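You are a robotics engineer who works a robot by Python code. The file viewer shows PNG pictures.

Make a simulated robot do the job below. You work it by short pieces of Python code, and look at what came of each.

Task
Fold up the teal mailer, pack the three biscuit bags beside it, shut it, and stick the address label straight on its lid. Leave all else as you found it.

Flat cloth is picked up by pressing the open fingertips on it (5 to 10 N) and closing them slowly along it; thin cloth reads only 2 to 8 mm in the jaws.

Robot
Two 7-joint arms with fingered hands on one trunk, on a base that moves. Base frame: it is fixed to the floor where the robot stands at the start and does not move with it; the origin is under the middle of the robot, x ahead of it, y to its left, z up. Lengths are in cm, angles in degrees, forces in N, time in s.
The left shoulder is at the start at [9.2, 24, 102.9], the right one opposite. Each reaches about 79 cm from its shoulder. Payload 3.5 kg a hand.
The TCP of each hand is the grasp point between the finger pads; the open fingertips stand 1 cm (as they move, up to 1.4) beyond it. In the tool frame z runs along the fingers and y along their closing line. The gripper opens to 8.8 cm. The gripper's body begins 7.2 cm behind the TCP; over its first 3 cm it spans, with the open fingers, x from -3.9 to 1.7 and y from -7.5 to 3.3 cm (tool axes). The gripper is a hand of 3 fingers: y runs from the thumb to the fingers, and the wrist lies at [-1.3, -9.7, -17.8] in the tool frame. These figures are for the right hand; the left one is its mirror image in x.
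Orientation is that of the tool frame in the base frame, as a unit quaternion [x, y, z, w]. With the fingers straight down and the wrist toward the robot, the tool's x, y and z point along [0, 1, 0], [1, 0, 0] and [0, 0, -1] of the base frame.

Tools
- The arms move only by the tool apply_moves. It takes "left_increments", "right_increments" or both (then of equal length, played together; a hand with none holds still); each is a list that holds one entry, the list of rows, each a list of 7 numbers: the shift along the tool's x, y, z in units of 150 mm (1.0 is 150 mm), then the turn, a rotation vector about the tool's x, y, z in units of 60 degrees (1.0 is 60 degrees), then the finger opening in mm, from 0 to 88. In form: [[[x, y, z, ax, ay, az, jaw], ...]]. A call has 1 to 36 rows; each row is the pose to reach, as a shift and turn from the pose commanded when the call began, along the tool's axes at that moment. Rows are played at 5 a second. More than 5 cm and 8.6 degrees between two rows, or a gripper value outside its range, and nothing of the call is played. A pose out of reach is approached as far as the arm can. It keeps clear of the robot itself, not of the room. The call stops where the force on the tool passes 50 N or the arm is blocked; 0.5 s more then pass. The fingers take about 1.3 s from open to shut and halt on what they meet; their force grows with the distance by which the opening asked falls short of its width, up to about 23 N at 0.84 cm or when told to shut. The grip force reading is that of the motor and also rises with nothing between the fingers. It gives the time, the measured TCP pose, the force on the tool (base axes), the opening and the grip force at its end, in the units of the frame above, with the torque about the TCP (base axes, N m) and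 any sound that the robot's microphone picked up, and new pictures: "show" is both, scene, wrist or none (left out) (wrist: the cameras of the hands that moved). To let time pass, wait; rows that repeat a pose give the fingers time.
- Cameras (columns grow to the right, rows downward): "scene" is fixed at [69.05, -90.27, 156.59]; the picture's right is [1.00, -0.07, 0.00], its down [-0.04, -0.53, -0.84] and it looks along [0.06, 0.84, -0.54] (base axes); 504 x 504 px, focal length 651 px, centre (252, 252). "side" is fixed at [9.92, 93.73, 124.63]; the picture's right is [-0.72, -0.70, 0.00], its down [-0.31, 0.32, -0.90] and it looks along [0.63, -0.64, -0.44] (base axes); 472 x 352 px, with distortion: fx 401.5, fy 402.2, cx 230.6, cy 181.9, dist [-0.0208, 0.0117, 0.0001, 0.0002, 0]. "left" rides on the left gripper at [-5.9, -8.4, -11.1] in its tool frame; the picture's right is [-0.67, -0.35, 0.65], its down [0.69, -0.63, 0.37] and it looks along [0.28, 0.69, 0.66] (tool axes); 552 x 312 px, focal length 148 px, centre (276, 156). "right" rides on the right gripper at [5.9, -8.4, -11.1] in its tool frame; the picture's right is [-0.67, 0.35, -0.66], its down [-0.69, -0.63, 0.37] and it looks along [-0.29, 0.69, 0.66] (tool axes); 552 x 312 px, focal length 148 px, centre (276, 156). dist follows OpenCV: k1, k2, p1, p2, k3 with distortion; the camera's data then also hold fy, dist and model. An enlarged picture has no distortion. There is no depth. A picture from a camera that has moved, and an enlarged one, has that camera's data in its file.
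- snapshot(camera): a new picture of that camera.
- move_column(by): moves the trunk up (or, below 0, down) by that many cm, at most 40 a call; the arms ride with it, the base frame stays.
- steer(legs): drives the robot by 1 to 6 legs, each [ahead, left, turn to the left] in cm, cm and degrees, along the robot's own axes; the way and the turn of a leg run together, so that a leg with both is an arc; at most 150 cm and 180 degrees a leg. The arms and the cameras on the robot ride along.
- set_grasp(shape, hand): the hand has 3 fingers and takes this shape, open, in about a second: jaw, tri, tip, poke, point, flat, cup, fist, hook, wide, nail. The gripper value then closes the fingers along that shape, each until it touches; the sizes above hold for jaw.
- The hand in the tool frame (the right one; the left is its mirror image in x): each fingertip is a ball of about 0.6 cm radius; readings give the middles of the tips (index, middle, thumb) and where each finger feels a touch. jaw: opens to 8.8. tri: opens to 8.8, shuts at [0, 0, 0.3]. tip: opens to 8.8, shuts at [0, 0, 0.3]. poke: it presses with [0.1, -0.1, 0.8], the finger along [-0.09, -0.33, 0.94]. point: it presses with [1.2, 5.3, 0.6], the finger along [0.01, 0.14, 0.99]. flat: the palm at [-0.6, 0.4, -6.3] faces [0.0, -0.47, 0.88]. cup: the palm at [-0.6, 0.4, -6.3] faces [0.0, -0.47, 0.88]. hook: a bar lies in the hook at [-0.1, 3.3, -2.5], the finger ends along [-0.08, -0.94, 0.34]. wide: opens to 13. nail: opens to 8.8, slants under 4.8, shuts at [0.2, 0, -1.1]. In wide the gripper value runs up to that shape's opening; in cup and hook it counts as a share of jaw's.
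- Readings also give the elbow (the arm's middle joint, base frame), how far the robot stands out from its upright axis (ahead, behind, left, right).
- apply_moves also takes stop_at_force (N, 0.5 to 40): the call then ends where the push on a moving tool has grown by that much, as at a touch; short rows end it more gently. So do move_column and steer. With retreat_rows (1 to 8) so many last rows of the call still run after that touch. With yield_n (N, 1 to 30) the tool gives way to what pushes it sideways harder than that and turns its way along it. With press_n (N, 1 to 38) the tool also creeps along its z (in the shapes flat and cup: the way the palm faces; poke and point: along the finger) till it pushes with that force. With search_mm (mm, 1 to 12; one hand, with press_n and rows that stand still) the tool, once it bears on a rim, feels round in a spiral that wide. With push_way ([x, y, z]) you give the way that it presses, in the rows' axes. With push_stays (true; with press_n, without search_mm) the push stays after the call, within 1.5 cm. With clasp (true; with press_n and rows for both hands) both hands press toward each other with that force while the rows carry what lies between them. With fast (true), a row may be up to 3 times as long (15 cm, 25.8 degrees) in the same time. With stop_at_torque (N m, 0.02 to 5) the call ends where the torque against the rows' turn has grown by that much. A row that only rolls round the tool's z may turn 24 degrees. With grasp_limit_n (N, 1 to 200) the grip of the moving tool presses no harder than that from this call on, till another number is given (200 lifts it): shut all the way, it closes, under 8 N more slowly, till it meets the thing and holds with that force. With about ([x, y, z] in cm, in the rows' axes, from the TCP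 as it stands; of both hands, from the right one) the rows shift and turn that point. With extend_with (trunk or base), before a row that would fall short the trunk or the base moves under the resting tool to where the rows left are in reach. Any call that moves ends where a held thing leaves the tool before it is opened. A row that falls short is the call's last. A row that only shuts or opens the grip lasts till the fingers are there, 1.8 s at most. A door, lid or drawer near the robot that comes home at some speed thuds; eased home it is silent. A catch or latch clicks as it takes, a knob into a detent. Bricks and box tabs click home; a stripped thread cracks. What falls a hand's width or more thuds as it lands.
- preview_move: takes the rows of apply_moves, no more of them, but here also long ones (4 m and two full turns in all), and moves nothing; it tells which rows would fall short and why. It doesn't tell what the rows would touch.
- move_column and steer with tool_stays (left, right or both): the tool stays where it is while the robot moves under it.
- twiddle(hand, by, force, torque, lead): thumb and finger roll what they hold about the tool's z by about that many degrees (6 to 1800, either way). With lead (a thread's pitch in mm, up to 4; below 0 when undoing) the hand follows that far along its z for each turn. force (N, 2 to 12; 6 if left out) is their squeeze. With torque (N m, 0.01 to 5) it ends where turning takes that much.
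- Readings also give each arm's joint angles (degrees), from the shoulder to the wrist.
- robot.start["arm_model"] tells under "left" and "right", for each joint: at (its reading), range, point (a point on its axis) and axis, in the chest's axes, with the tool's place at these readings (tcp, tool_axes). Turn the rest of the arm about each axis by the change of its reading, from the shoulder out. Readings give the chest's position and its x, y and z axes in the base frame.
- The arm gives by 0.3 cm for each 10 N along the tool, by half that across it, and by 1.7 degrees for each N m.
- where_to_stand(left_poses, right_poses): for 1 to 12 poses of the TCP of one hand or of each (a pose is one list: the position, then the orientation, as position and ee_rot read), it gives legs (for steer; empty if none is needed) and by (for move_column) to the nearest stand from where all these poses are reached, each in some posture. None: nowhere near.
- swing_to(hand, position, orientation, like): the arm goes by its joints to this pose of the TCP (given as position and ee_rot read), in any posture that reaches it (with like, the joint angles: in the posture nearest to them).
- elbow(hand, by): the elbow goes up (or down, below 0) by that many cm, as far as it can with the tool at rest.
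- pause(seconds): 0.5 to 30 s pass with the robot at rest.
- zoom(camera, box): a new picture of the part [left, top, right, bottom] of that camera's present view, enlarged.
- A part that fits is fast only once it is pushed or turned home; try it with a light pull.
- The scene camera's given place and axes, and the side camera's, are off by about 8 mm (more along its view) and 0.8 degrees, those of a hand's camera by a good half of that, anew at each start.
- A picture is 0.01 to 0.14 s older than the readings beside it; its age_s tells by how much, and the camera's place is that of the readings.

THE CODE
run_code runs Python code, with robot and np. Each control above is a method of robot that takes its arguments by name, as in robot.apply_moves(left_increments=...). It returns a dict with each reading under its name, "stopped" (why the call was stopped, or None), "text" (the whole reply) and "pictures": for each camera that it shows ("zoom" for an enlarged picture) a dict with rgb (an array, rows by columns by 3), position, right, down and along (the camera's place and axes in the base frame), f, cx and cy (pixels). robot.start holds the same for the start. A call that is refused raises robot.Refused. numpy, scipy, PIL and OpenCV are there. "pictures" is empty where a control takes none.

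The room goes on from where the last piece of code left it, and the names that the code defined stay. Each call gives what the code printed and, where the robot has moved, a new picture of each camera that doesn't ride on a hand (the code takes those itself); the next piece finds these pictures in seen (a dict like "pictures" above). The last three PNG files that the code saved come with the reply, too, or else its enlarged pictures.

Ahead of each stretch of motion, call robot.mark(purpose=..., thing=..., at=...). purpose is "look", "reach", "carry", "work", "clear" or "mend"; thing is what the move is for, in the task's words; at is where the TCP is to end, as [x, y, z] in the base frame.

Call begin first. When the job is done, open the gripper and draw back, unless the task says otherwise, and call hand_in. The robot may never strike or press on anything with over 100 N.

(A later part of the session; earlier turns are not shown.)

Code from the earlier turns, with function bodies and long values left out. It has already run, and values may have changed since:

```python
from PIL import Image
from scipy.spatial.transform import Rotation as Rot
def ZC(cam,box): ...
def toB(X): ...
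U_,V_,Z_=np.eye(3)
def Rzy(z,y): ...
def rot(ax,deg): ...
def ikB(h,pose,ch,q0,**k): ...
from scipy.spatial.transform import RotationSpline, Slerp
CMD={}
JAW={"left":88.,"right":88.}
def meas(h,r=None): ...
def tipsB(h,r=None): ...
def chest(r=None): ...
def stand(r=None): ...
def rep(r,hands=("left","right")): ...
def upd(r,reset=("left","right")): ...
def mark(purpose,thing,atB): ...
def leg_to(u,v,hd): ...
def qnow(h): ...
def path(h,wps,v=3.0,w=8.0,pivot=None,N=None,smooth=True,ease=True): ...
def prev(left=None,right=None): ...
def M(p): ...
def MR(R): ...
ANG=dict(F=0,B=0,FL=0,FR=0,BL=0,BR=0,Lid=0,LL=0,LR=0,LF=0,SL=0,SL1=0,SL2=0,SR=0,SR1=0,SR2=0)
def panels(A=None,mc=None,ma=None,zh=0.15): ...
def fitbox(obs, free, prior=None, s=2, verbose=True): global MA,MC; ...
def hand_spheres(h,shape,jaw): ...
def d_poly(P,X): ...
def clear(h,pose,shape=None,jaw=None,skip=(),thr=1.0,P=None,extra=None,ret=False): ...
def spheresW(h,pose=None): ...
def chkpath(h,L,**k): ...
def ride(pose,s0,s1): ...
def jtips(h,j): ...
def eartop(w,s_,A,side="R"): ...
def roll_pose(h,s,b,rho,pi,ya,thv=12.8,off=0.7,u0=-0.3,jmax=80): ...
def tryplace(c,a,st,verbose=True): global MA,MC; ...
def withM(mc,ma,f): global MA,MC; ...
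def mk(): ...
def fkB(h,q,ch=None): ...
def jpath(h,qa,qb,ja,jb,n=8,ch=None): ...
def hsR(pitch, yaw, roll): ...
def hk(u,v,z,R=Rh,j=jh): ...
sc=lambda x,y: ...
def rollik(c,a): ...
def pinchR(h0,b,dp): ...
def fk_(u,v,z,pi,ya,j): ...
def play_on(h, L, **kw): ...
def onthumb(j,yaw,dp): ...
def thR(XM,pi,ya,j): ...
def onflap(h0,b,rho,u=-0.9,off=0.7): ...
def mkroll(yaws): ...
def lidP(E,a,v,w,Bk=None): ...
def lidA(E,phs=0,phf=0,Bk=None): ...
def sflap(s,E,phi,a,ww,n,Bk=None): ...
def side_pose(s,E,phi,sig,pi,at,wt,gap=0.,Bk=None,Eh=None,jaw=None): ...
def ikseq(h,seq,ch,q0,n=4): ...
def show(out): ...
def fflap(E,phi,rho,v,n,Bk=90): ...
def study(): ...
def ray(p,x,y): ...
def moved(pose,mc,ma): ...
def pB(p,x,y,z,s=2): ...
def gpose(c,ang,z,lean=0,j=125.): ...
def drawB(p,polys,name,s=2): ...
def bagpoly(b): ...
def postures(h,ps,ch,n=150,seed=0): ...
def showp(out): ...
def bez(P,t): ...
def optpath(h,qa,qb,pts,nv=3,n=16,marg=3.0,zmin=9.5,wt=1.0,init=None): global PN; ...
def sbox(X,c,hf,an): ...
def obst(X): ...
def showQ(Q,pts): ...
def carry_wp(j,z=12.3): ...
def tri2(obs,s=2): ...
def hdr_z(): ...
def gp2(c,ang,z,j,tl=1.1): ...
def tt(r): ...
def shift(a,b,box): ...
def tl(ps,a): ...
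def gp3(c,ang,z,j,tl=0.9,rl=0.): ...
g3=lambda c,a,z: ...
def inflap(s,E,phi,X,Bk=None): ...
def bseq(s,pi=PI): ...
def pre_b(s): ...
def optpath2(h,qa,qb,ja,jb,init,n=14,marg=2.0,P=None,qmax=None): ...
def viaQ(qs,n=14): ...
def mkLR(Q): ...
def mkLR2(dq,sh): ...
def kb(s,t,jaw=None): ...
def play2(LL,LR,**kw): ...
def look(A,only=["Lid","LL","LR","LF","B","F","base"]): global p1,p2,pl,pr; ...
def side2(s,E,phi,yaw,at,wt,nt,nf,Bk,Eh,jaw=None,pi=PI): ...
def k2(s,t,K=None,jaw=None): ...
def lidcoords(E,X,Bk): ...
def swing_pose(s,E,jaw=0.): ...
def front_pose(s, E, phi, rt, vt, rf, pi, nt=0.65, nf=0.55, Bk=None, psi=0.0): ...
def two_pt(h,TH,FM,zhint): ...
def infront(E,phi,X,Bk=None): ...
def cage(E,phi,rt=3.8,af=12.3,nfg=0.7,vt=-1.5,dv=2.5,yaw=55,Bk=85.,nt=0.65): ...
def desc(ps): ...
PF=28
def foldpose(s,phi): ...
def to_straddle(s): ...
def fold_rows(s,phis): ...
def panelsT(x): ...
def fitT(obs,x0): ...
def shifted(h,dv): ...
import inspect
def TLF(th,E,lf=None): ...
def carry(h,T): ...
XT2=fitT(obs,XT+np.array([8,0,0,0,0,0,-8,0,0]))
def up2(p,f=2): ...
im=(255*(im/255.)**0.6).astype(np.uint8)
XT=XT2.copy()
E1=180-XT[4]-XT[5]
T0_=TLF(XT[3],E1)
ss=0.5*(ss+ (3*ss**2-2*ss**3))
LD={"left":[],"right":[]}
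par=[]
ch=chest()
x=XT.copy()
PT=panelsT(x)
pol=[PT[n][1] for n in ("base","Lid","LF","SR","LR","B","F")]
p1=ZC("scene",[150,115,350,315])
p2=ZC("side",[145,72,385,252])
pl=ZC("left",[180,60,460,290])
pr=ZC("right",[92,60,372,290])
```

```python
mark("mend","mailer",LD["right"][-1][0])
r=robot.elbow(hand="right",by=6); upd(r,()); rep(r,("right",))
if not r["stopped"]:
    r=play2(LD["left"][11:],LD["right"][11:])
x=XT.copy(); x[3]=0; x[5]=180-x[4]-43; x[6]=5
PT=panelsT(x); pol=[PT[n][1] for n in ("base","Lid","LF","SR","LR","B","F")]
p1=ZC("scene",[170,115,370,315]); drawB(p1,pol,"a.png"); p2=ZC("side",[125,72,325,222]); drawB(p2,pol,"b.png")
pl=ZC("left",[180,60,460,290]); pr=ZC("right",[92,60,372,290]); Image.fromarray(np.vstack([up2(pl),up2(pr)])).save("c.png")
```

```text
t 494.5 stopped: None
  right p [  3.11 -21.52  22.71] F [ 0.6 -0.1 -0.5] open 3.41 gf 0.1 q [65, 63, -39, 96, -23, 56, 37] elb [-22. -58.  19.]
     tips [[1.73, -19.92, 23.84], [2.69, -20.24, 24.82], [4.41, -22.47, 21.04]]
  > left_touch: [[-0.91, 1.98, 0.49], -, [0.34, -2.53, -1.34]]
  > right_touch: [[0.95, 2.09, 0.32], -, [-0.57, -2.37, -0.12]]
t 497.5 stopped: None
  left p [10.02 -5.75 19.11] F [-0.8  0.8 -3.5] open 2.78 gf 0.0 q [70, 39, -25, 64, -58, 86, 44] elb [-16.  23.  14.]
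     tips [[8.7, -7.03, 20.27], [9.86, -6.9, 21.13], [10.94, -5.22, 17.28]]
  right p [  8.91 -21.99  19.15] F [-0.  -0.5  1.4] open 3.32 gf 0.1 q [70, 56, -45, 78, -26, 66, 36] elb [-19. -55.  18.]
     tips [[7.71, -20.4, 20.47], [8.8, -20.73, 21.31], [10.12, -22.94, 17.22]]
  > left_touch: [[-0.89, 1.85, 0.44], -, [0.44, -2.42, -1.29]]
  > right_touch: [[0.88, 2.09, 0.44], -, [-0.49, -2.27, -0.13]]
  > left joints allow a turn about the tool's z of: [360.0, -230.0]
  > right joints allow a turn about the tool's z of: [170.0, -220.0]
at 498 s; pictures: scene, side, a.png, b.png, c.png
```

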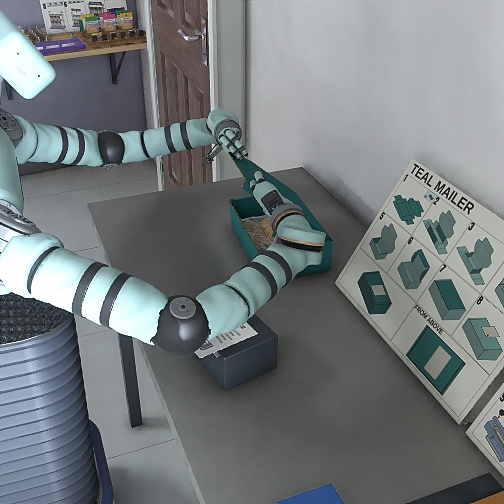

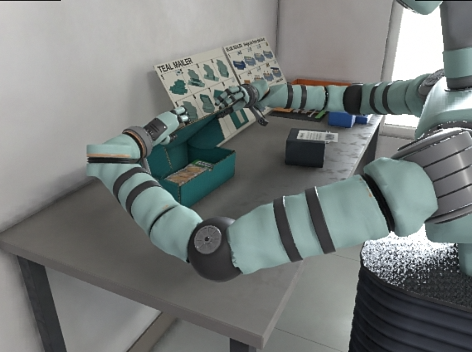

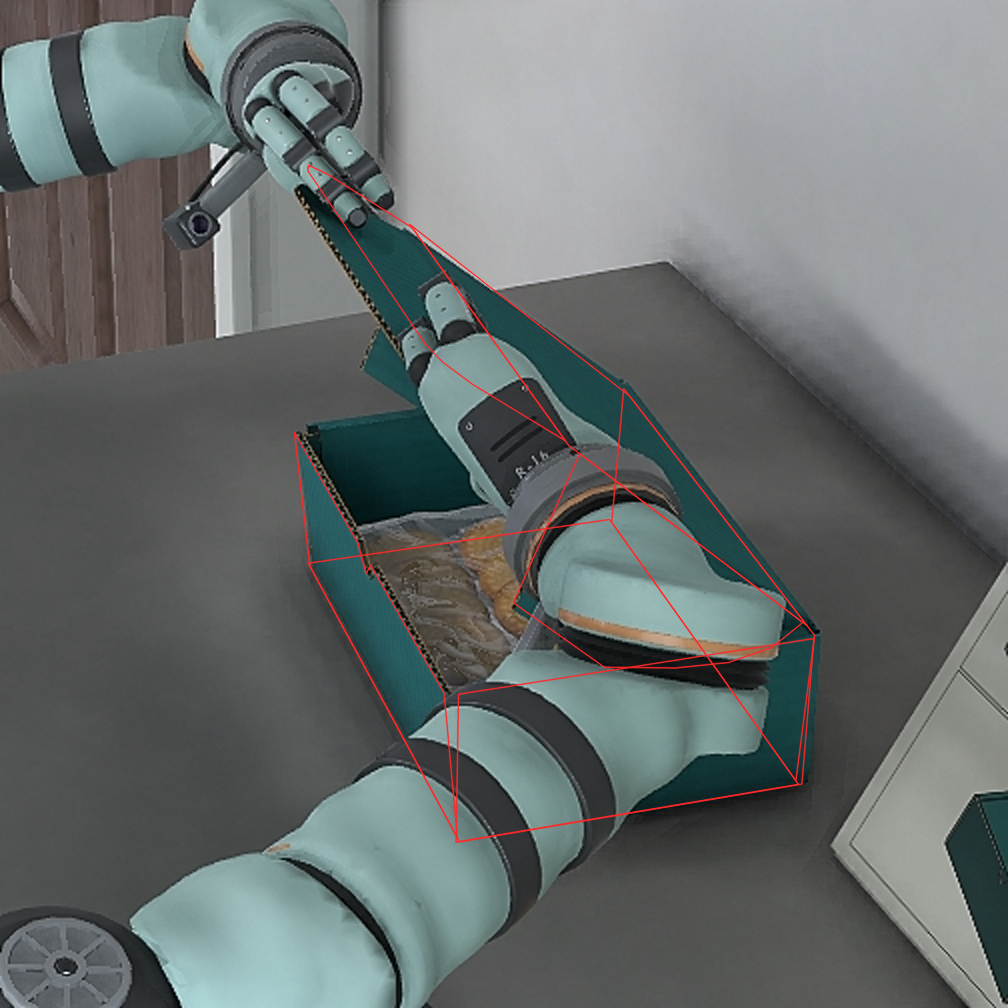

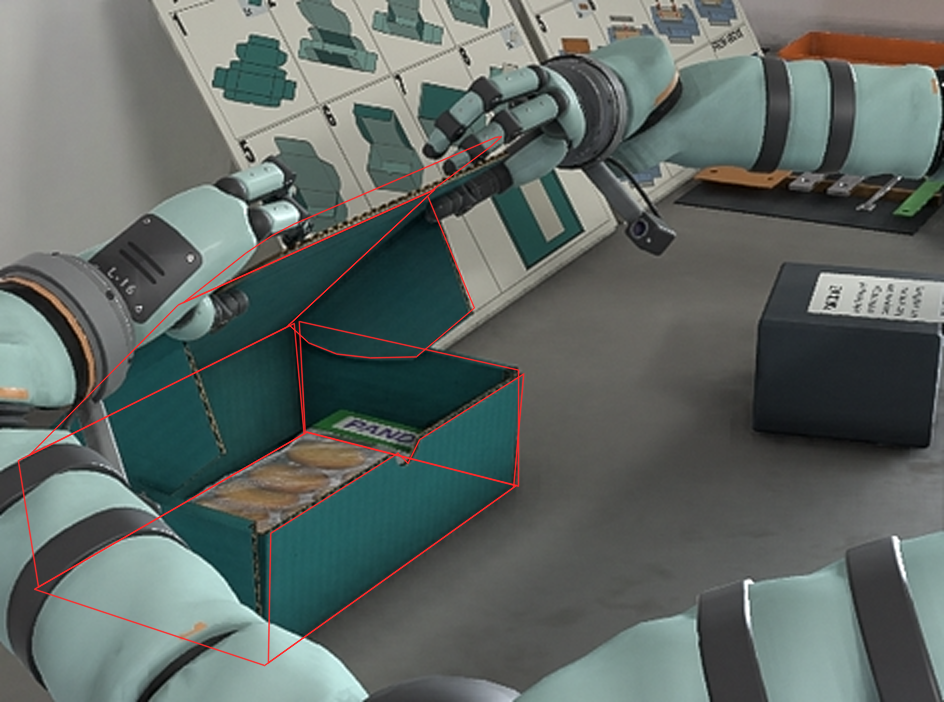

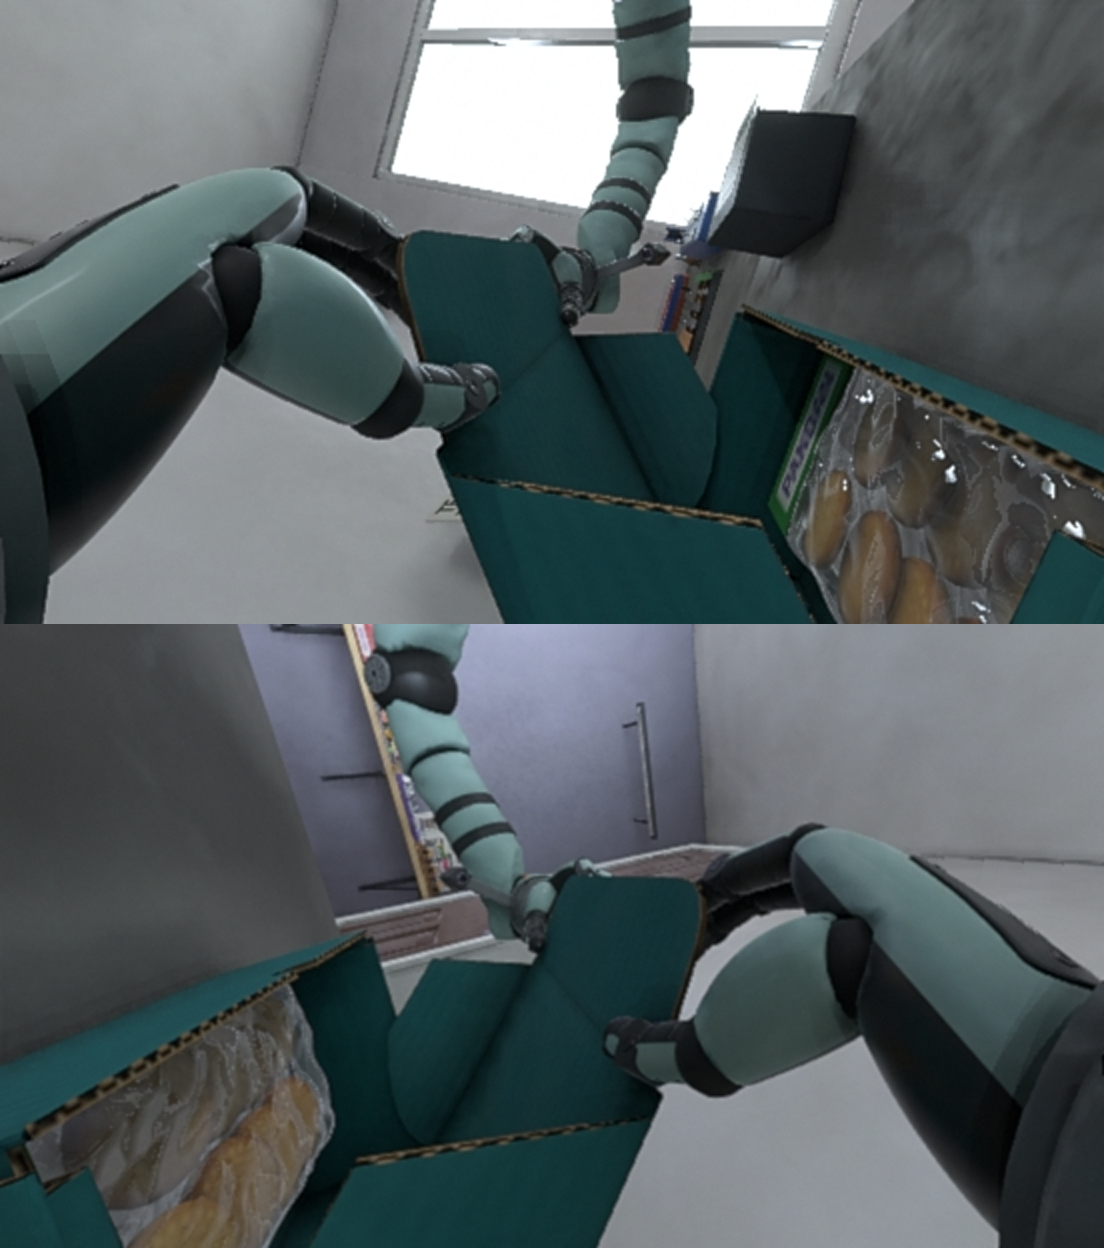

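```python
MC=np.array([14.8,-14.0,0.14]); MA=-3.8; ANG.update(B=87.6,Lid=49.4,LF=10,F=88,LL=90,LR=90)
obs=[(p1,801,783,"SR",7.75,-12),(p1,817,637,"SR",7.75,-19.3),(p1,622,381,"B",14.85,11.7),(p1,310,565,"base",-7.6,12),(p1,301,433,"F",-14.9,11.7),(p1,361,366,"LL",26.9,17.3),(p1,408,229,"Lid",29.75,10.9),
(p2,520,375,"F",-14.9,-11.7),(p2,516,484,"base",-7.6,-12),(p2,472,311,"LR",26.9,-17.3),(p2,222,455,"LL",26.9,17.3),(p2,254,529,"SL",-7.75,19.3),(p1,298,191,"LF",36.45,8.7)]
fitbox(obs,["u","v","a","B","Lid","F","LF","LL","LR"]); MC[2]=0
E0=180-ANG["B"]-ANG["Lid"]; B0=ANG["B"]; print(MC,MA,E0,B0)
for h in ("left","right"):
    Ti=np.linalg.inv(panels()["LF"][0]); print(h,[(Ti@np.r_[t,1])[:3].round(2).tolist() for t in tipsB(h)])
print(robot.start["arm_model"]["right"]["range"])
```

```text
{'u': np.float64(14.76), 'v': np.float64(-13.95), 'a': np.float64(-3.7), 'B': np.float64(87.18), 'Lid': np.float64(50.98), 'F': np.float64(86.13), 'LF': np.float64(10.35), 'LL': np.float64(87.43), 'LR': np.float64(86.32)} res cm [0.11 0.05 0.36 0.24 0.12 0.04 0.02 0.12 0.11 0.09 0.09 0.21 0.08]
[ 14.76193803 -13.95357976   0.        ] -3.7007621306820986 41.84572497304132 87.17626738619708
left [[34.14, 6.52, -0.6], [33.62, 6.72, -1.94], [30.78, 8.46, 0.84]]
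right [[34.36, -6.89, -0.71], [33.85, -7.14, -2.0], [30.47, -9.26, 0.72]]
[[-66.0, 170.0], [-23.0, 147.0], [-147.0, 147.0], [2.0, 144.0], [-164.0, 164.0], [-164.0, 164.0], [-172.0, 172.0]]
at 498 s; pictures: none, as the robot has not moved
```

```python
ch=chest()
def fold2(s,phi,E): return front_pose(s,E,phi,1.0+phi*0.012,9.0,4.9,PF,nt=0.6,nf=0.35,psi=np.interp(phi,[0,90],[-8,-3]))
q=qnow("left")
print("now",CMD["left"][0].round(2),JAW["left"])
LS=[]
for phi in (10,20,35,50,65,80,90,100):
    ps=fold2(1,phi,E0); q,e,J=ikB("left",ps[:2],ch,q); LS.append(spheresW("left",ps))
    print(phi,ps[0].round(2),round(ps[2],1),round(np.degrees((ps[1]*CMD["left"][1].inv()).magnitude()),1),np.round(q).astype(int),round(e,2),J[3].round(0),clear("left",ps,P=panels(lidA(E0,87,phi,B0)),thr=0.6))
LS=np.vstack(LS)
n_=MR(Rot.identity()).apply(lidP(E0,0,0,-1,B0)-lidP(E0,0,0,0,B0))
rg=np.random.default_rng(1); res=[]; P_=panels(); R0=CMD["right"][1]; q0=qnow("right")
for k in range(2500):
    R=Rot.from_rotvec(rg.normal(size=3)*0.55)*R0; j=rg.choice([0,33]); a=rg.uniform(3,6); v=rg.uniform(-1,4)
    T=R.apply(jtips("right",j)); i=(T@n_).argmin(); p=M(lidP(E0,a,v,-0.75,B0))-T[i]
    w=p+R.apply([-1.3,-9.7,-17.8])
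    if np.linalg.norm(w-[-44,-29.7,25])>60: continue
    c=clear("right",(p,R,j),P=P_,thr=0.55,extra=LS)
    A,nm=hand_spheres("right","jaw",j); C=p+R.apply(A[:,:3]); keep=(np.linalg.norm(C-(p+T[i]),axis=1)>2.2)
    d=min((d_poly(C[keep],P_[n][1])-A[keep,3]).min() for n in ("Lid","LF","SR","LR","B"))
    if d<0.5 or any(n not in("Lid",) for n in c): continue
    q,e,J=ikB("right",(p,R),ch,q0)
    if e<0.1: res.append((np.degrees((R*R0.inv()).magnitude()),q[3],a,v,j,i,d,p,R,q,J[3]))
print(len(res))
for x in sorted(res,key=lambda x:x[0]-x[1])[:14]: print(round(x[0]),round(x[2],1),round(x[3],1),x[4],x[5],round(x[6],1),x[7].round(1),"z",x[8].apply([0,0,1]).round(2),"y",x[8].apply([0,1,0]).round(2),np.round(x[9]).astype(int),x[10].round(0))
```

```text
now [ 9.98 -5.57 19.09] 33.29137001093975
10 [ 9.52 -5.51 19.14] 33.9 8.7 [ 67  39 -23  67 -58  85  36] 0.0 [-17.  23.  13.] {'Lid': ('thumbtip', 0.5), 'LF': ('index', -0.4)}
20 [ 9.19 -5.46 18.68] 32.6 17.6 [ 66  39 -22  67 -60  88  26] 0.0 [-17.  23.  13.] {'LF': ('indextip', -0.4)}
35 [ 8.86 -5.39 17.88] 30.8 31.1 [ 66  39 -23  67 -63  92  11] 0.0 [-17.  23.  12.] {'LF': ('indextip', -0.4)}
50 [ 8.74 -5.34 17.  ] 28.9 44.7 [ 66  39 -23  66 -66  96  -4] 0.0 [-17.  23.  12.] {'LF': ('indextip', -0.4)}
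65 [ 8.86 -5.3  16.09] 27.0 58.2 [ 66  39 -24  65 -69  98 -19] 0.0 [-17.  23.  12.] {'LF': ('indextip', -0.4)}
80 [ 9.22 -5.27 15.23] 25.2 71.6 [ 66  39 -25  64 -72 100 -34] 0.0 [-17.  23.  12.] {'LF': ('indextip', -0.4), 'LL': ('thumb', 0.2)}
90 [ 9.59 -5.27 14.7 ] 24.0 80.5 [ 66  38 -25  63 -74 100 -43] 0.0 [-17.  23.  12.] {'LF': ('indextip', -0.4), 'LL': ('thumb', -0.1)}
100 [10.05 -5.27 14.24] 22.8 89.6 [ 67  38 -26  61 -76 100 -53] 0.0 [-17.  22.  12.] {'LF': ('indextip', -0.4), 'LL': ('thumb', -0.5)}
2
80 4.6 2.0 33 2 0.9 [ 21.5 -10.8  11.7] z [ 0.1   0.16 -0.98] y [0.7  0.68 0.19] [ 123   23 -129   43  -14   34  135] [-12. -33.  34.]
82 4.1 2.6 33 0 0.7 [ 20.2 -13.8  11.7] z [ 0.3  -0.34 -0.89] y [ 0.23  0.93 -0.27] [ 122   18 -116   32  -59   63  106] [-12. -30.  33.]
at 498 s; pictures: none, as the robot has not moved
```

```python
ps_=ZC("scene",[0,150,354,504]); Image.fromarray(up2(ps_)).save("a.png")
pw=ZC("side",[232,150,472,330]); Image.fromarray(up2(pw)).save("b.png")
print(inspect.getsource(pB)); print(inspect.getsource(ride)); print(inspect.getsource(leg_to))
print([l for l in robot.start["text"].split("\n") if l.startswith(("stands","chest","trunk"))])
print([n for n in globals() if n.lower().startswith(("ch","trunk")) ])
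```

```text
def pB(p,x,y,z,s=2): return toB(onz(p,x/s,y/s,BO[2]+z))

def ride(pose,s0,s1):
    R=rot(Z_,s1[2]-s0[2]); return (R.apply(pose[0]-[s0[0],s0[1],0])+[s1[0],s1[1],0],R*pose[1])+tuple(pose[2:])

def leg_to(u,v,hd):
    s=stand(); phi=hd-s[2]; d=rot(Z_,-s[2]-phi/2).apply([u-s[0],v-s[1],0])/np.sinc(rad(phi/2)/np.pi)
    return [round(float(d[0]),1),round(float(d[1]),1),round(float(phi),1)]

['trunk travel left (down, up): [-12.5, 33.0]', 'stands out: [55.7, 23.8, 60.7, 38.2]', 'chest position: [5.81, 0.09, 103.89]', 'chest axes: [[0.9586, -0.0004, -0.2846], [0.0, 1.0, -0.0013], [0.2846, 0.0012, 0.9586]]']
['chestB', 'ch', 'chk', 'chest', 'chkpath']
at 498 s; pictures: a.png, b.png
```

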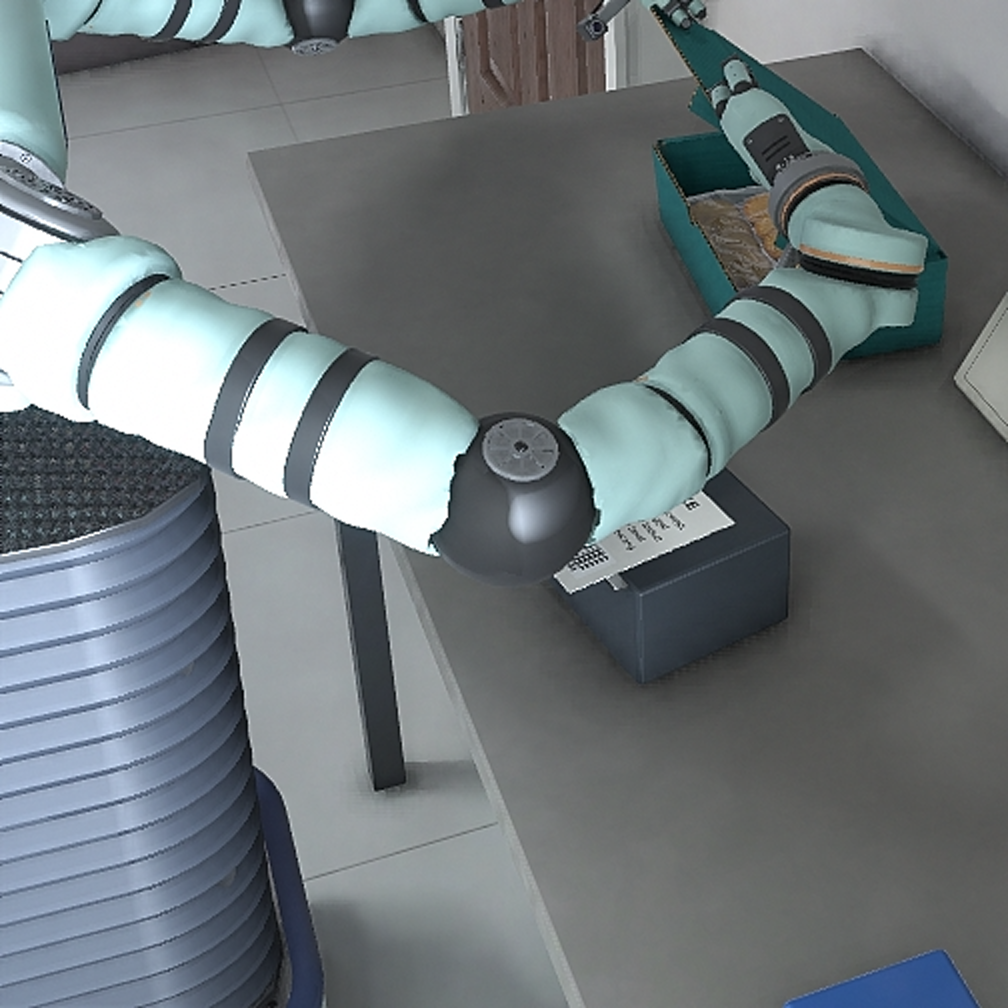

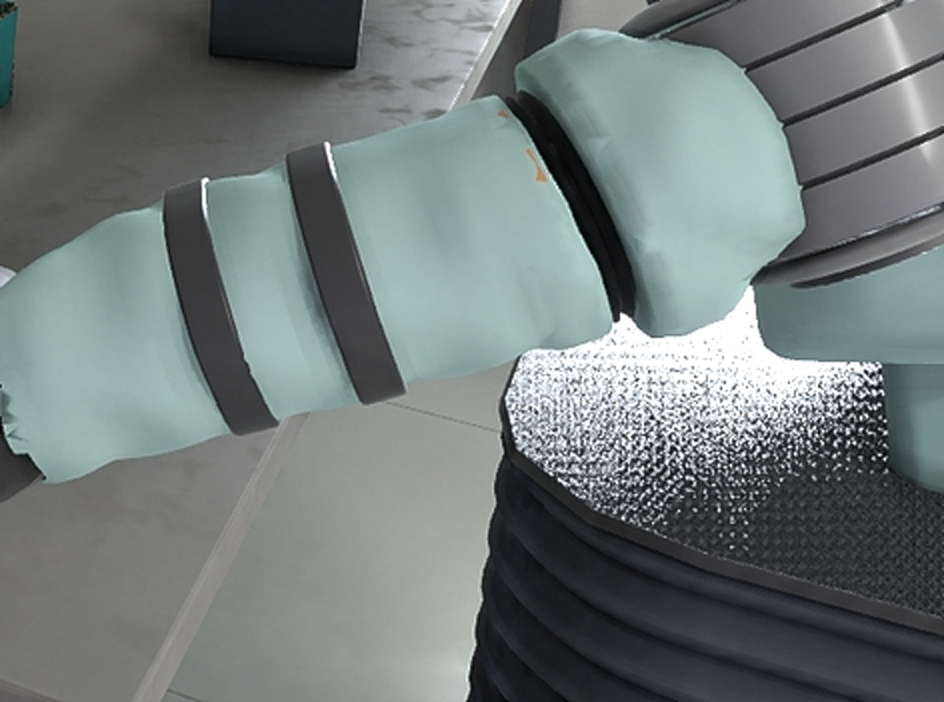

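```python
def atv(p,x,y,v,s=2):
    a=toB(p["position"]); b=pB(p,x,y,-50,s); t=(v-a[1])/(b[1]-a[1]); return a+t*(b-a)
for v in (-22,-18,-13,-8,-4): print(v,atv(ps_,213,478,v).round(1),atv(ps_,230,620,v).round(1),atv(ps_,255,770,v).round(1),atv(pw,500,410,v).round(1),atv(pw,512,455,v).round(1))
print(pB(ps_,470,745,0).round(1),pB(ps_,255,165,0).round(1))
for z in (0,3,6): print(z,pB(ps_,213,478,z).round(1),pB(ps_,150,525,z).round(1),pB(ps_,0,565,z).round(1),pB(pw,500,410,z).round(1),pB(pw,512,455,z).round(1),pB(pw,610,525,z).round(1),pB(pw,900,620,z).round(1))
```

```text
-22 [-31.9 -22.   -1.5] [-32.5 -22.  -14.5] [-32.6 -22.  -30. ] [-29.8 -22.  -11.9] [-30.9 -22.  -15. ]
-18 [-31.8 -18.   -4.4] [-32.4 -18.  -17.9] [-32.5 -18.  -34. ] [-30.2 -18.   -9.2] [-31.3 -18.  -12.1]
-13 [-31.6 -13.   -8.2] [-32.2 -13.  -22.3] [-32.4 -13.  -39.1] [-30.7 -13.   -5.7] [-31.8 -13.   -8.5]
-8 [-31.5  -8.  -11.9] [-32.1  -8.  -26.6] [-32.3  -8.  -44.1] [-31.3  -8.   -2.2] [-32.2  -8.   -4.8]
-4 [-31.4  -4.  -14.9] [-32.   -4.  -30.1] [-32.2  -4.  -48.2] [-31.7  -4.    0.5] [-32.6  -4.   -1.9]
[-21.6 -53.9   0. ] [-22.4  20.1   0. ]
0 [-32. -24.   0.] [-36.5 -27.6   0. ] [-46.  -28.4   0. ] [-31.6  -4.8   0. ] [-32.8  -1.4   0. ] [-37.8   1.7   0. ] [-49.4   2.3   0. ]
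3 [-32.1 -28.    3. ] [-36.5 -31.5   3. ] [-45.6 -32.2   3. ] [-32.1  -0.5   3. ] [-33.2   2.7   3. ] [-37.8   5.6   3. ] [-48.7   6.2   3. ]
6 [-32.2 -32.    6. ] [-36.4 -35.4   6. ] [-45.2 -36.1   6. ] [-32.5   3.9   6. ] [-33.6   6.8   6. ] [-37.9   9.5   6. ] [-48.   10.1   6. ]
at 498 s; pictures: none, as the robot has not moved
```

```python
ch0=chest(); ch=(ch0[0]+[6,0,0],ch0[1])
q=qnow("right"); RS=[]
for phi in (10,25,45,65,80,90):
    E=np.interp(phi,[10,35,90],[E0,37,42]); ps=fold2(-1,phi,E); q,e,J=ikB("right",ps[:2],ch,q); RS.append(spheresW("right",ps))
    print(phi,ps[0].round(2),round(ps[2],1),round(np.degrees((ps[1]*CMD["right"][1].inv()).magnitude()),1),np.round(q).astype(int),round(e,2),J[3].round(0),clear("right",ps,P=panels(lidA(E,87,phi,B0)),thr=0.6),clear("right",ps,P={},thr=5))
RS=np.vstack(RS)
rg=np.random.default_rng(1); res=[]; P_=panels(); R0=CMD["left"][1]; q0=ikB("left",CMD["left"],ch,qnow("left"))[0]; print(q0.round())
HSs={j:hand_spheres("left","jaw",j) for j in (0,15,33,50)}
for k in range(9000):
    R=Rot.from_rotvec(rg.normal(size=3)*0.5)*R0; j=rg.choice([0,15,33,50]); a=rg.uniform(2.5,4.5); v=rg.uniform(1,4.5)
    T=R.apply(jtips("left",j)); i=(T@n_).argmin(); p=M(lidP(E0,a,v,-0.75,B0))-T[i]
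    w=p+R.apply([1.3,-9.7,-17.8])
    if np.linalg.norm(w-[-38,4.3,25])>57.5: continue
    A,nm=HSs[j]; C=p+R.apply(A[:,:3]); keep=(np.linalg.norm(C-(p+T[i]),axis=1)>2.2)
    d=(d_poly(C[keep],P_["Lid"][1])-A[keep,3]).min()
    if d<0.5: continue
    c=clear("left",(p,R,j),P=P_,thr=1.0,extra=RS)
    if any(n not in("Lid",) for n in c): continue
    q,e,J=ikB("left",(p,R),ch,q0)
    if e<0.1: res.append((np.degrees((R*R0.inv()).magnitude()),q[3],a,v,j,i,d,p,R,q,J[3]))
print(len(res))
for x in sorted(res,key=lambda x:x[0]-0.5*x[1])[:14]: print(round(x[0]),round(x[2],1),round(x[3],1),x[4],x[5],round(x[6],1),x[7].round(1),"z",x[8].apply([0,0,1]).round(2),"y",x[8].apply([0,1,0]).round(2),np.round(x[9]).astype(int),x[10].round(0))
print(R0.apply([0,0,1]).round(2),R0.apply([0,1,0]).round(2))
```

```text
10 [  8.47 -21.65  19.14] 33.9 7.1 [ 60  62 -39  97 -23  54  32] 0.0 [-17. -58.  16.] {'Lid': ('thumbtip', 0.5), 'LF': ('index', -0.4)} {}
25 [  7.47 -21.63  17.69] 32.0 23.5 [ 56  60 -36  98 -29  59  17] 0.0 [-17. -58.  15.] {'LF': ('indextip', -0.4)} {}
45 [  7.05 -21.67  16.28] 29.5 42.6 [ 54  59 -35  98 -37  64   0] 0.0 [-18. -58.  14.] {'LF': ('indextip', -0.4)} {}
65 [  7.48 -21.76  15.55] 27.0 58.8 [ 54  57 -34  96 -44  67 -14] 0.0 [-18. -58.  13.] {'LF': ('indextip', -0.4)} {}
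80 [  8.05 -21.84  15.04] 25.2 70.9 [ 54  56 -33  95 -48  69 -24] 0.0 [-17. -57.  13.] {'LF': ('indextip', -0.4), 'LR': ('thumb', 0.2)} {}
90 [  8.53 -21.9   14.74] 24.0 78.9 [ 54  56 -33  94 -51  69 -31] 0.0 [-17. -57.  13.] {'LF': ('indextip', -0.4), 'LR': ('thumb', -0.1)} {}
[ 59.  43. -21.  84. -56.  76.  53.]
15
39 4.3 3.7 50 2 0.6 [ 19.5 -13.3  12.2] z [ 0.3  -0.45 -0.84] y [-0.24 -0.89  0.39] [ 86  38 -49  63 -77  66  80] [-6. 19. 20.]
38 4.0 3.9 50 2 0.7 [ 20.  -13.   12.4] z [ 0.19 -0.52 -0.83] y [-0.13 -0.85  0.5 ] [ 86  36 -47  56 -72  70  80] [-6. 18. 20.]
42 3.8 4.4 33 2 0.6 [ 20.7 -11.8  11.9] z [ 0.16 -0.54 -0.83] y [ 0.01 -0.84  0.54] [ 83  37 -46  58 -71  65  89] [-7. 19. 19.]
43 4.2 3.9 0 0 0.7 [20.9 -9.9 10.9] z [ 0.28 -0.38 -0.88] y [-0.23 -0.92  0.32] [ 88  38 -51  56 -79  73  74] [-6. 19. 21.]
53 4.3 1.8 0 0 0.5 [ 20.6 -12.   11.2] z [ 0.42 -0.21 -0.88] y [-0.22 -0.97  0.12] [ 92  40 -58  67 -89  63  90] [-6. 19. 23.]
54 2.8 3.6 50 0 0.6 [22.5 -7.9 10. ] z [ 0.41 -0.19 -0.89] y [-0.27 -0.96  0.08] [ 92  40 -56  58 -89  72  75] [-6. 19. 23.]
60 3.2 3.6 0 0 0.7 [ 21.4 -10.1  10.4] z [ 0.25 -0.14 -0.96] y [ 0.02 -0.99  0.15] [ 94  40 -61  61 -88  66 102] [-6. 18. 24.]
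60 3.9 3.6 33 0 0.6 [21.4 -8.7 10.9] z [ 0.37 -0.08 -0.92] y [-0.22 -0.98  0.  ] [ 96  41 -61  61 -92  73  85] [-6. 18. 25.]
60 3.5 3.3 50 0 0.8 [21.9 -8.2 10.7] z [ 0.34 -0.09 -0.94] y [-0.24 -0.97  0.01] [ 97  38 -61  55 -91  77  79] [-5. 17. 25.]
63 2.9 3.9 0 2 0.5 [ 21.6 -10.7  10.5] z [-0.03 -0.62 -0.79] y [ 0.47 -0.7   0.53] [ 81  39 -48  58 -66  56 117] [-7. 20. 18.]
68 4.5 1.5 0 0 0.8 [ 20.4 -12.3  11.3] z [ 0.3   0.05 -0.95] y [-0.08 -0.99 -0.08] [102  36 -68  60 -95  73 101] [-5. 15. 27.]
76 2.9 4.0 50 0 0.9 [21.8 -7.5 10.8] z [ 0.29  0.19 -0.94] y [-0.03 -0.98 -0.2 ] [ 104   38  -71   57 -100   78   99] [-5. 16. 28.]
79 2.5 1.1 50 2 1.1 [ 23.6 -15.3  10.8] z [ 0.   -0.43 -0.9 ] y [ 0.68 -0.66  0.32] [ 96  37 -69  60 -79  42 157] [-5. 17. 24.]
83 4.4 4.4 0 2 1.3 [ 20.6 -10.4  11.2] z [-0.08 -0.14 -0.99] y [ 0.56 -0.82  0.07] [100  41 -70  62 -88  63 147] [-5. 18. 27.]
[ 0.24 -0.9  -0.36] [-0.48 -0.43  0.76]
at 498 s; pictures: none, as the robot has not moved
```

```python
Rp=MR(Rzy(np.array([0.24,0.48,-0.84]),np.array([-0.2,0.87,0.44])))
def pinpose(h,R,j,E,a,v,n=0.75):
    T=R.apply(jtips(h,j)); return (M(lidP(E,a,v,-n,B0))-T[2],R,j)
PIN=pinpose("right",Rp,50,E0,3.6,-2.5)
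Hh=M(lidP(E0,14.9,0,0,B0)); vv=MR(Rot.identity()).apply(V_)
def about(ps,ax,ang,c): Rr=rot(ax,ang); return (Rr.apply(ps[0]-c)+c,Rr*ps[1])+tuple(ps[2:])
p0,R0=CMD["right"]; rb=about((p0,R0,35.),vv,10,Hh)
def sh(ps,d): return (ps[0]+np.asarray(d,float),)+tuple(ps[1:])
def mixR(a,b,t): return Slerp([0,1],Rot.concatenate([a,b]))(t)
w1=sh(rb,-0.8*vv-0.1*n_); w2=sh(rb,-3.6*vv+0.2*n_)
w3=(rb[0]-3.6*vv+3.0*n_+[1,0,-0.8],mixR(rb[1],Rp,0.35),40)
w4=(PIN[0]-2.5*vv+2.4*n_+[-2,0,2.2],mixR(rb[1],Rp,0.85),48); w5=sh(PIN,[0,0,0.8])
LRp=path("right",[w1,w2,w3,w4,w5],v=2.2)
print(len(LRp)); LSn=spheresW("left"); q=ikB("right",CMD["right"],ch,qnow("right"))[0]
for i,ps in enumerate(LRp):
    q,e,J=ikB("right",ps[:2],ch,q); print(i,ps[0].round(1),np.round(q).astype(int),round(e,2),J[3].round(0),clear("right",ps,thr=1.0,extra=LSn),clear("right",ps,P={},thr=4))
print(clear("right",PIN,thr=1.5))
```

```text
14
0 [  8.9 -22.1  19.2] [ 62  63 -42  95 -21  56  42] 0.01 [-16. -58.  17.] {'Lid': ('thumbtip', 0.4), 'LF': ('thumb', -0.3), 'LR': ('thumb', 1.0)} {}
1 [  9.  -23.1  19.4] [ 63  65 -43  95 -19  56  47] 0.0 [-16. -59.  18.] {'Lid': ('thumbtip', 0.4), 'LF': ('thumbtip', -0.1), 'LR': ('thumbtip', 1.0)} {}
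2 [  9.  -25.1  19.5] [ 62  67 -42  93 -19  60  45] 0.0 [-17. -60.  18.] {'LF': ('indextip', 0.8)} {}
3 [ 10.  -25.6  20.2] [ 67  69 -45  92 -22  59  51] 0.0 [-17. -60.  21.] {} {}
4 [ 11.9 -25.7  20.9] [ 75  70 -51  88 -27  59  58] 0.0 [-15. -59.  23.] {} {}
5 [ 13.8 -25.   20.6] [ 80  67 -54  84 -30  61  61] 0.0 [-14. -58.  24.] {} {}
6 [ 15.3 -23.7  20. ] [ 83  64 -57  80 -33  60  63] 0.0 [-12. -56.  24.] {} {}
7 [ 16.5 -22.2  19.2] [ 86  61 -60  77 -36  60  65] 0.0 [-11. -55.  25.] {} {}
8 [ 17.5 -20.6  18.4] [ 89  58 -63  74 -38  59  67] 0.0 [-10. -53.  25.] {} {}
9 [ 18.3 -19.   17.5] [ 91  55 -65  71 -40  58  69] 0.0 [ -9. -52.  25.] {} {}
10 [ 19.  -17.4  16.5] [ 93  52 -67  68 -41  57  71] 0.0 [ -8. -50.  25.] {} {}
11 [ 19.5 -15.9  15.1] [ 95  49 -70  66 -43  56  73] 0.0 [ -7. -48.  26.] {} {}
12 [ 19.8 -14.7  13.5] [ 96  46 -72  64 -45  55  75] 0.0 [ -7. -47.  25.] {} {}
13 [ 19.9 -14.1  12.7] [ 96  45 -73  64 -45  54  76] 0.01 [ -7. -46.  25.] {'Lid': ('thumbtip', 0.6), 'LR': ('cam', 0.8)} {}
{'Lid': ('thumbtip', -0.0), 'LR': ('cam', 0.8)}
at 498 s; pictures: none, as the robot has not moved
```

```python
PIN=pinpose("right",Rp,50,E0,3.6,-3.3)
mark("reach","mailer",PIN[0])
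r=robot.steer(legs=[[6,0,0]],tool_stays="both"); upd(r,()); rep(r); print(stand())
for h in ("left","right"): print(h,(meas(h)[0]-CMD[h][0]).round(2),np.degrees((meas(h)[1]*CMD[h][1].inv()).as_rotvec()).round(1))
p1=ZC("scene",[170,115,370,315]); p2=ZC("side",[125,72,325,222]); P_=panels(); pol=[P_[n][1] for n in ("base","Lid","LF","SR","LR","B","F")]
drawB(p1,pol,"a.png"); drawB(p2,pol,"b.png")
```

```text
t 500.0 stopped: None
  left p [10.03 -5.62 19.21] F [-0.8 -0.1 -0.5] open 2.78 gf 0.5 q [58, 43, -20, 85, -58, 76, 54] elb [-14.  26.  10.]
     tips [[8.76, -6.9, 20.46], [9.87, -6.77, 21.23], [10.95, -5.09, 17.38]]
  right p [  8.8  -21.89  19.11] F [ 1.1 -0.3 -0.5] open 3.26 gf 3.1 q [62, 63, -41, 96, -22, 55, 39] elb [-17. -59.  17.]
     tips [[7.54, -20.49, 20.36], [8.83, -20.68, 21.02], [9.73, -22.76, 17.34]]
  > left_touch: [[-0.95, 1.88, 0.54], -, [0.4, -2.42, -1.29]]
  > right_touch: [[0.82, 2.08, 0.39], -, [-0.35, -1.98, 0.0]]
[-46.7720762  -12.33096623   0.05881442]
left [ 0.05 -0.05  0.12] [ 0.3  0.  -0. ]
right [-0.    0.04  0.06] [ 0.1  0.3 -0.2]
at 500 s; pictures: scene, side, a.png, b.png
```

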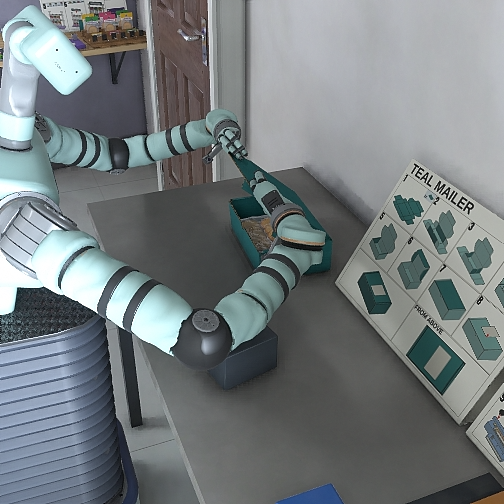

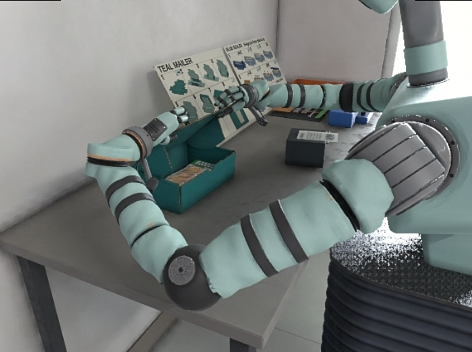

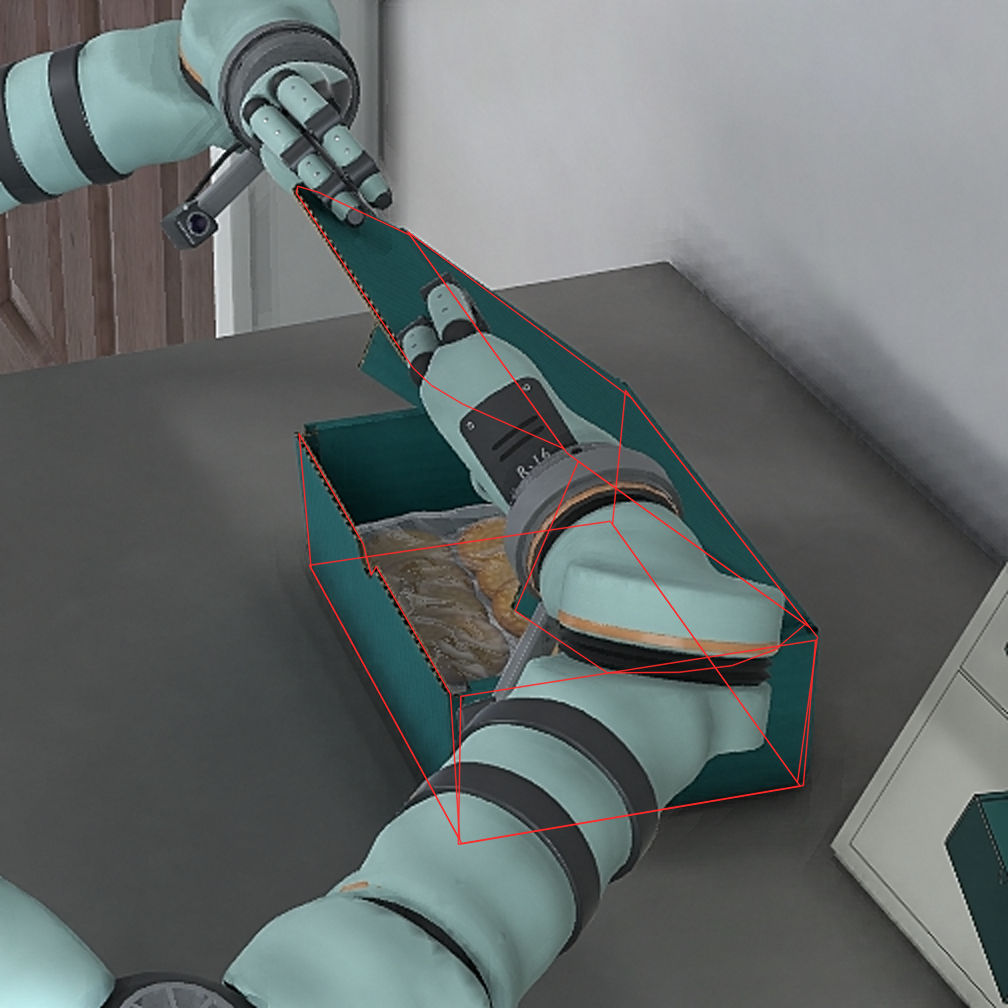

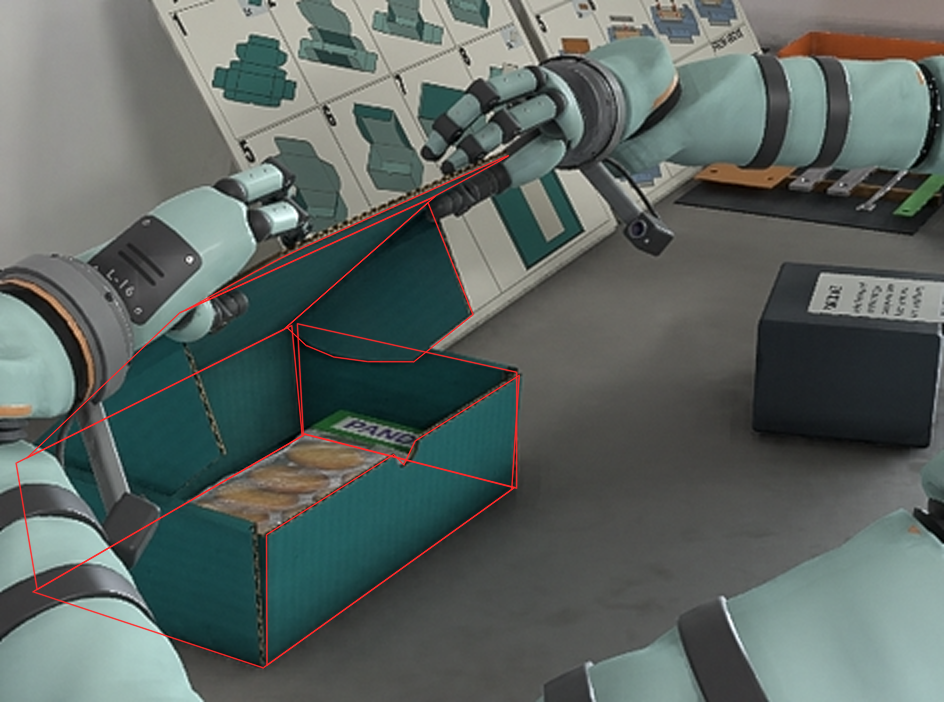

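```python
upd(r); ch=chest()
p0,R0=CMD["right"]; rb=about((p0,R0,35.),vv,10,Hh)
w1=sh(rb,-0.8*vv-0.15*n_); w2=sh(rb,-3.8*vv+0.2*n_)
w3=(rb[0]-3.8*vv+3.0*n_+[1,0,-0.8],mixR(rb[1],Rp,0.35),40)
w4=(PIN[0]-2.5*vv+2.4*n_+[-2,0,2.2],mixR(rb[1],Rp,0.85),48); w5=sh(PIN,[0,0,0.7])
LRp=path("right",[w1,w2,w3,w4,w5],v=2.2); chkpath("right",LRp,thr=0.7); prev(right=LRp)
mark("reach","mailer lid",PIN[0])
r=play_on("right",LRp); rep(r)
p1=ZC("scene",[170,115,370,315]); p2=ZC("side",[125,72,325,222]); drawB(p1,pol,"a.png"); drawB(p2,pol,"b.png")
pl=ZC("left",[180,60,460,290]); pr=ZC("right",[92,60,372,290]); Image.fromarray(np.vstack([up2(pl),up2(pr)])).save("c.png")
```

```text
row 0 {'Lid': ('thumbtip', 0.4), 'LF': ('thumb', -0.3)}
   row 1 {'Lid': ('thumbtip', 0.4), 'LF': ('thumbtip', -0.1)}
   row 13 {'Lid': ('thumbtip', 0.5)}
every row is in reach
right fingertips at the last pose, as now bent (base frame): [[87.3, 38.2, 91.2], [88.6, 38.5, 91.6], [89.3, 34.8, 89.5]]
t 503.2 stopped: None
  left p [10.04 -5.58 19.22] F [ 0.8 -0.5  0.7] open 2.77 gf 0.6 q [58, 43, -20, 85, -58, 76, 54] elb [-14.  26.  10.]
     tips [[8.77, -6.86, 20.47], [9.88, -6.73, 21.24], [10.93, -4.99, 17.41]]
  right p [ 19.93 -14.9   12.54] F [-0.6 -0.1 -0.1] open 4.91 gf 0.0 q [95, 47, -72, 65, -46, 54, 76] elb [ -7. -47.  25.]
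     tips [[19.1, -12.11, 13.42], [20.54, -12.01, 13.96], [20.55, -17.48, 10.89]]
  > left_touch: [[-0.83, 2.02, 0.45], -, [0.37, -2.43, -1.26]]
  > right joints allow a turn about the tool's z of: [200.0, -40.0]
at 503 s; pictures: scene, side, a.png, b.png, c.png
```

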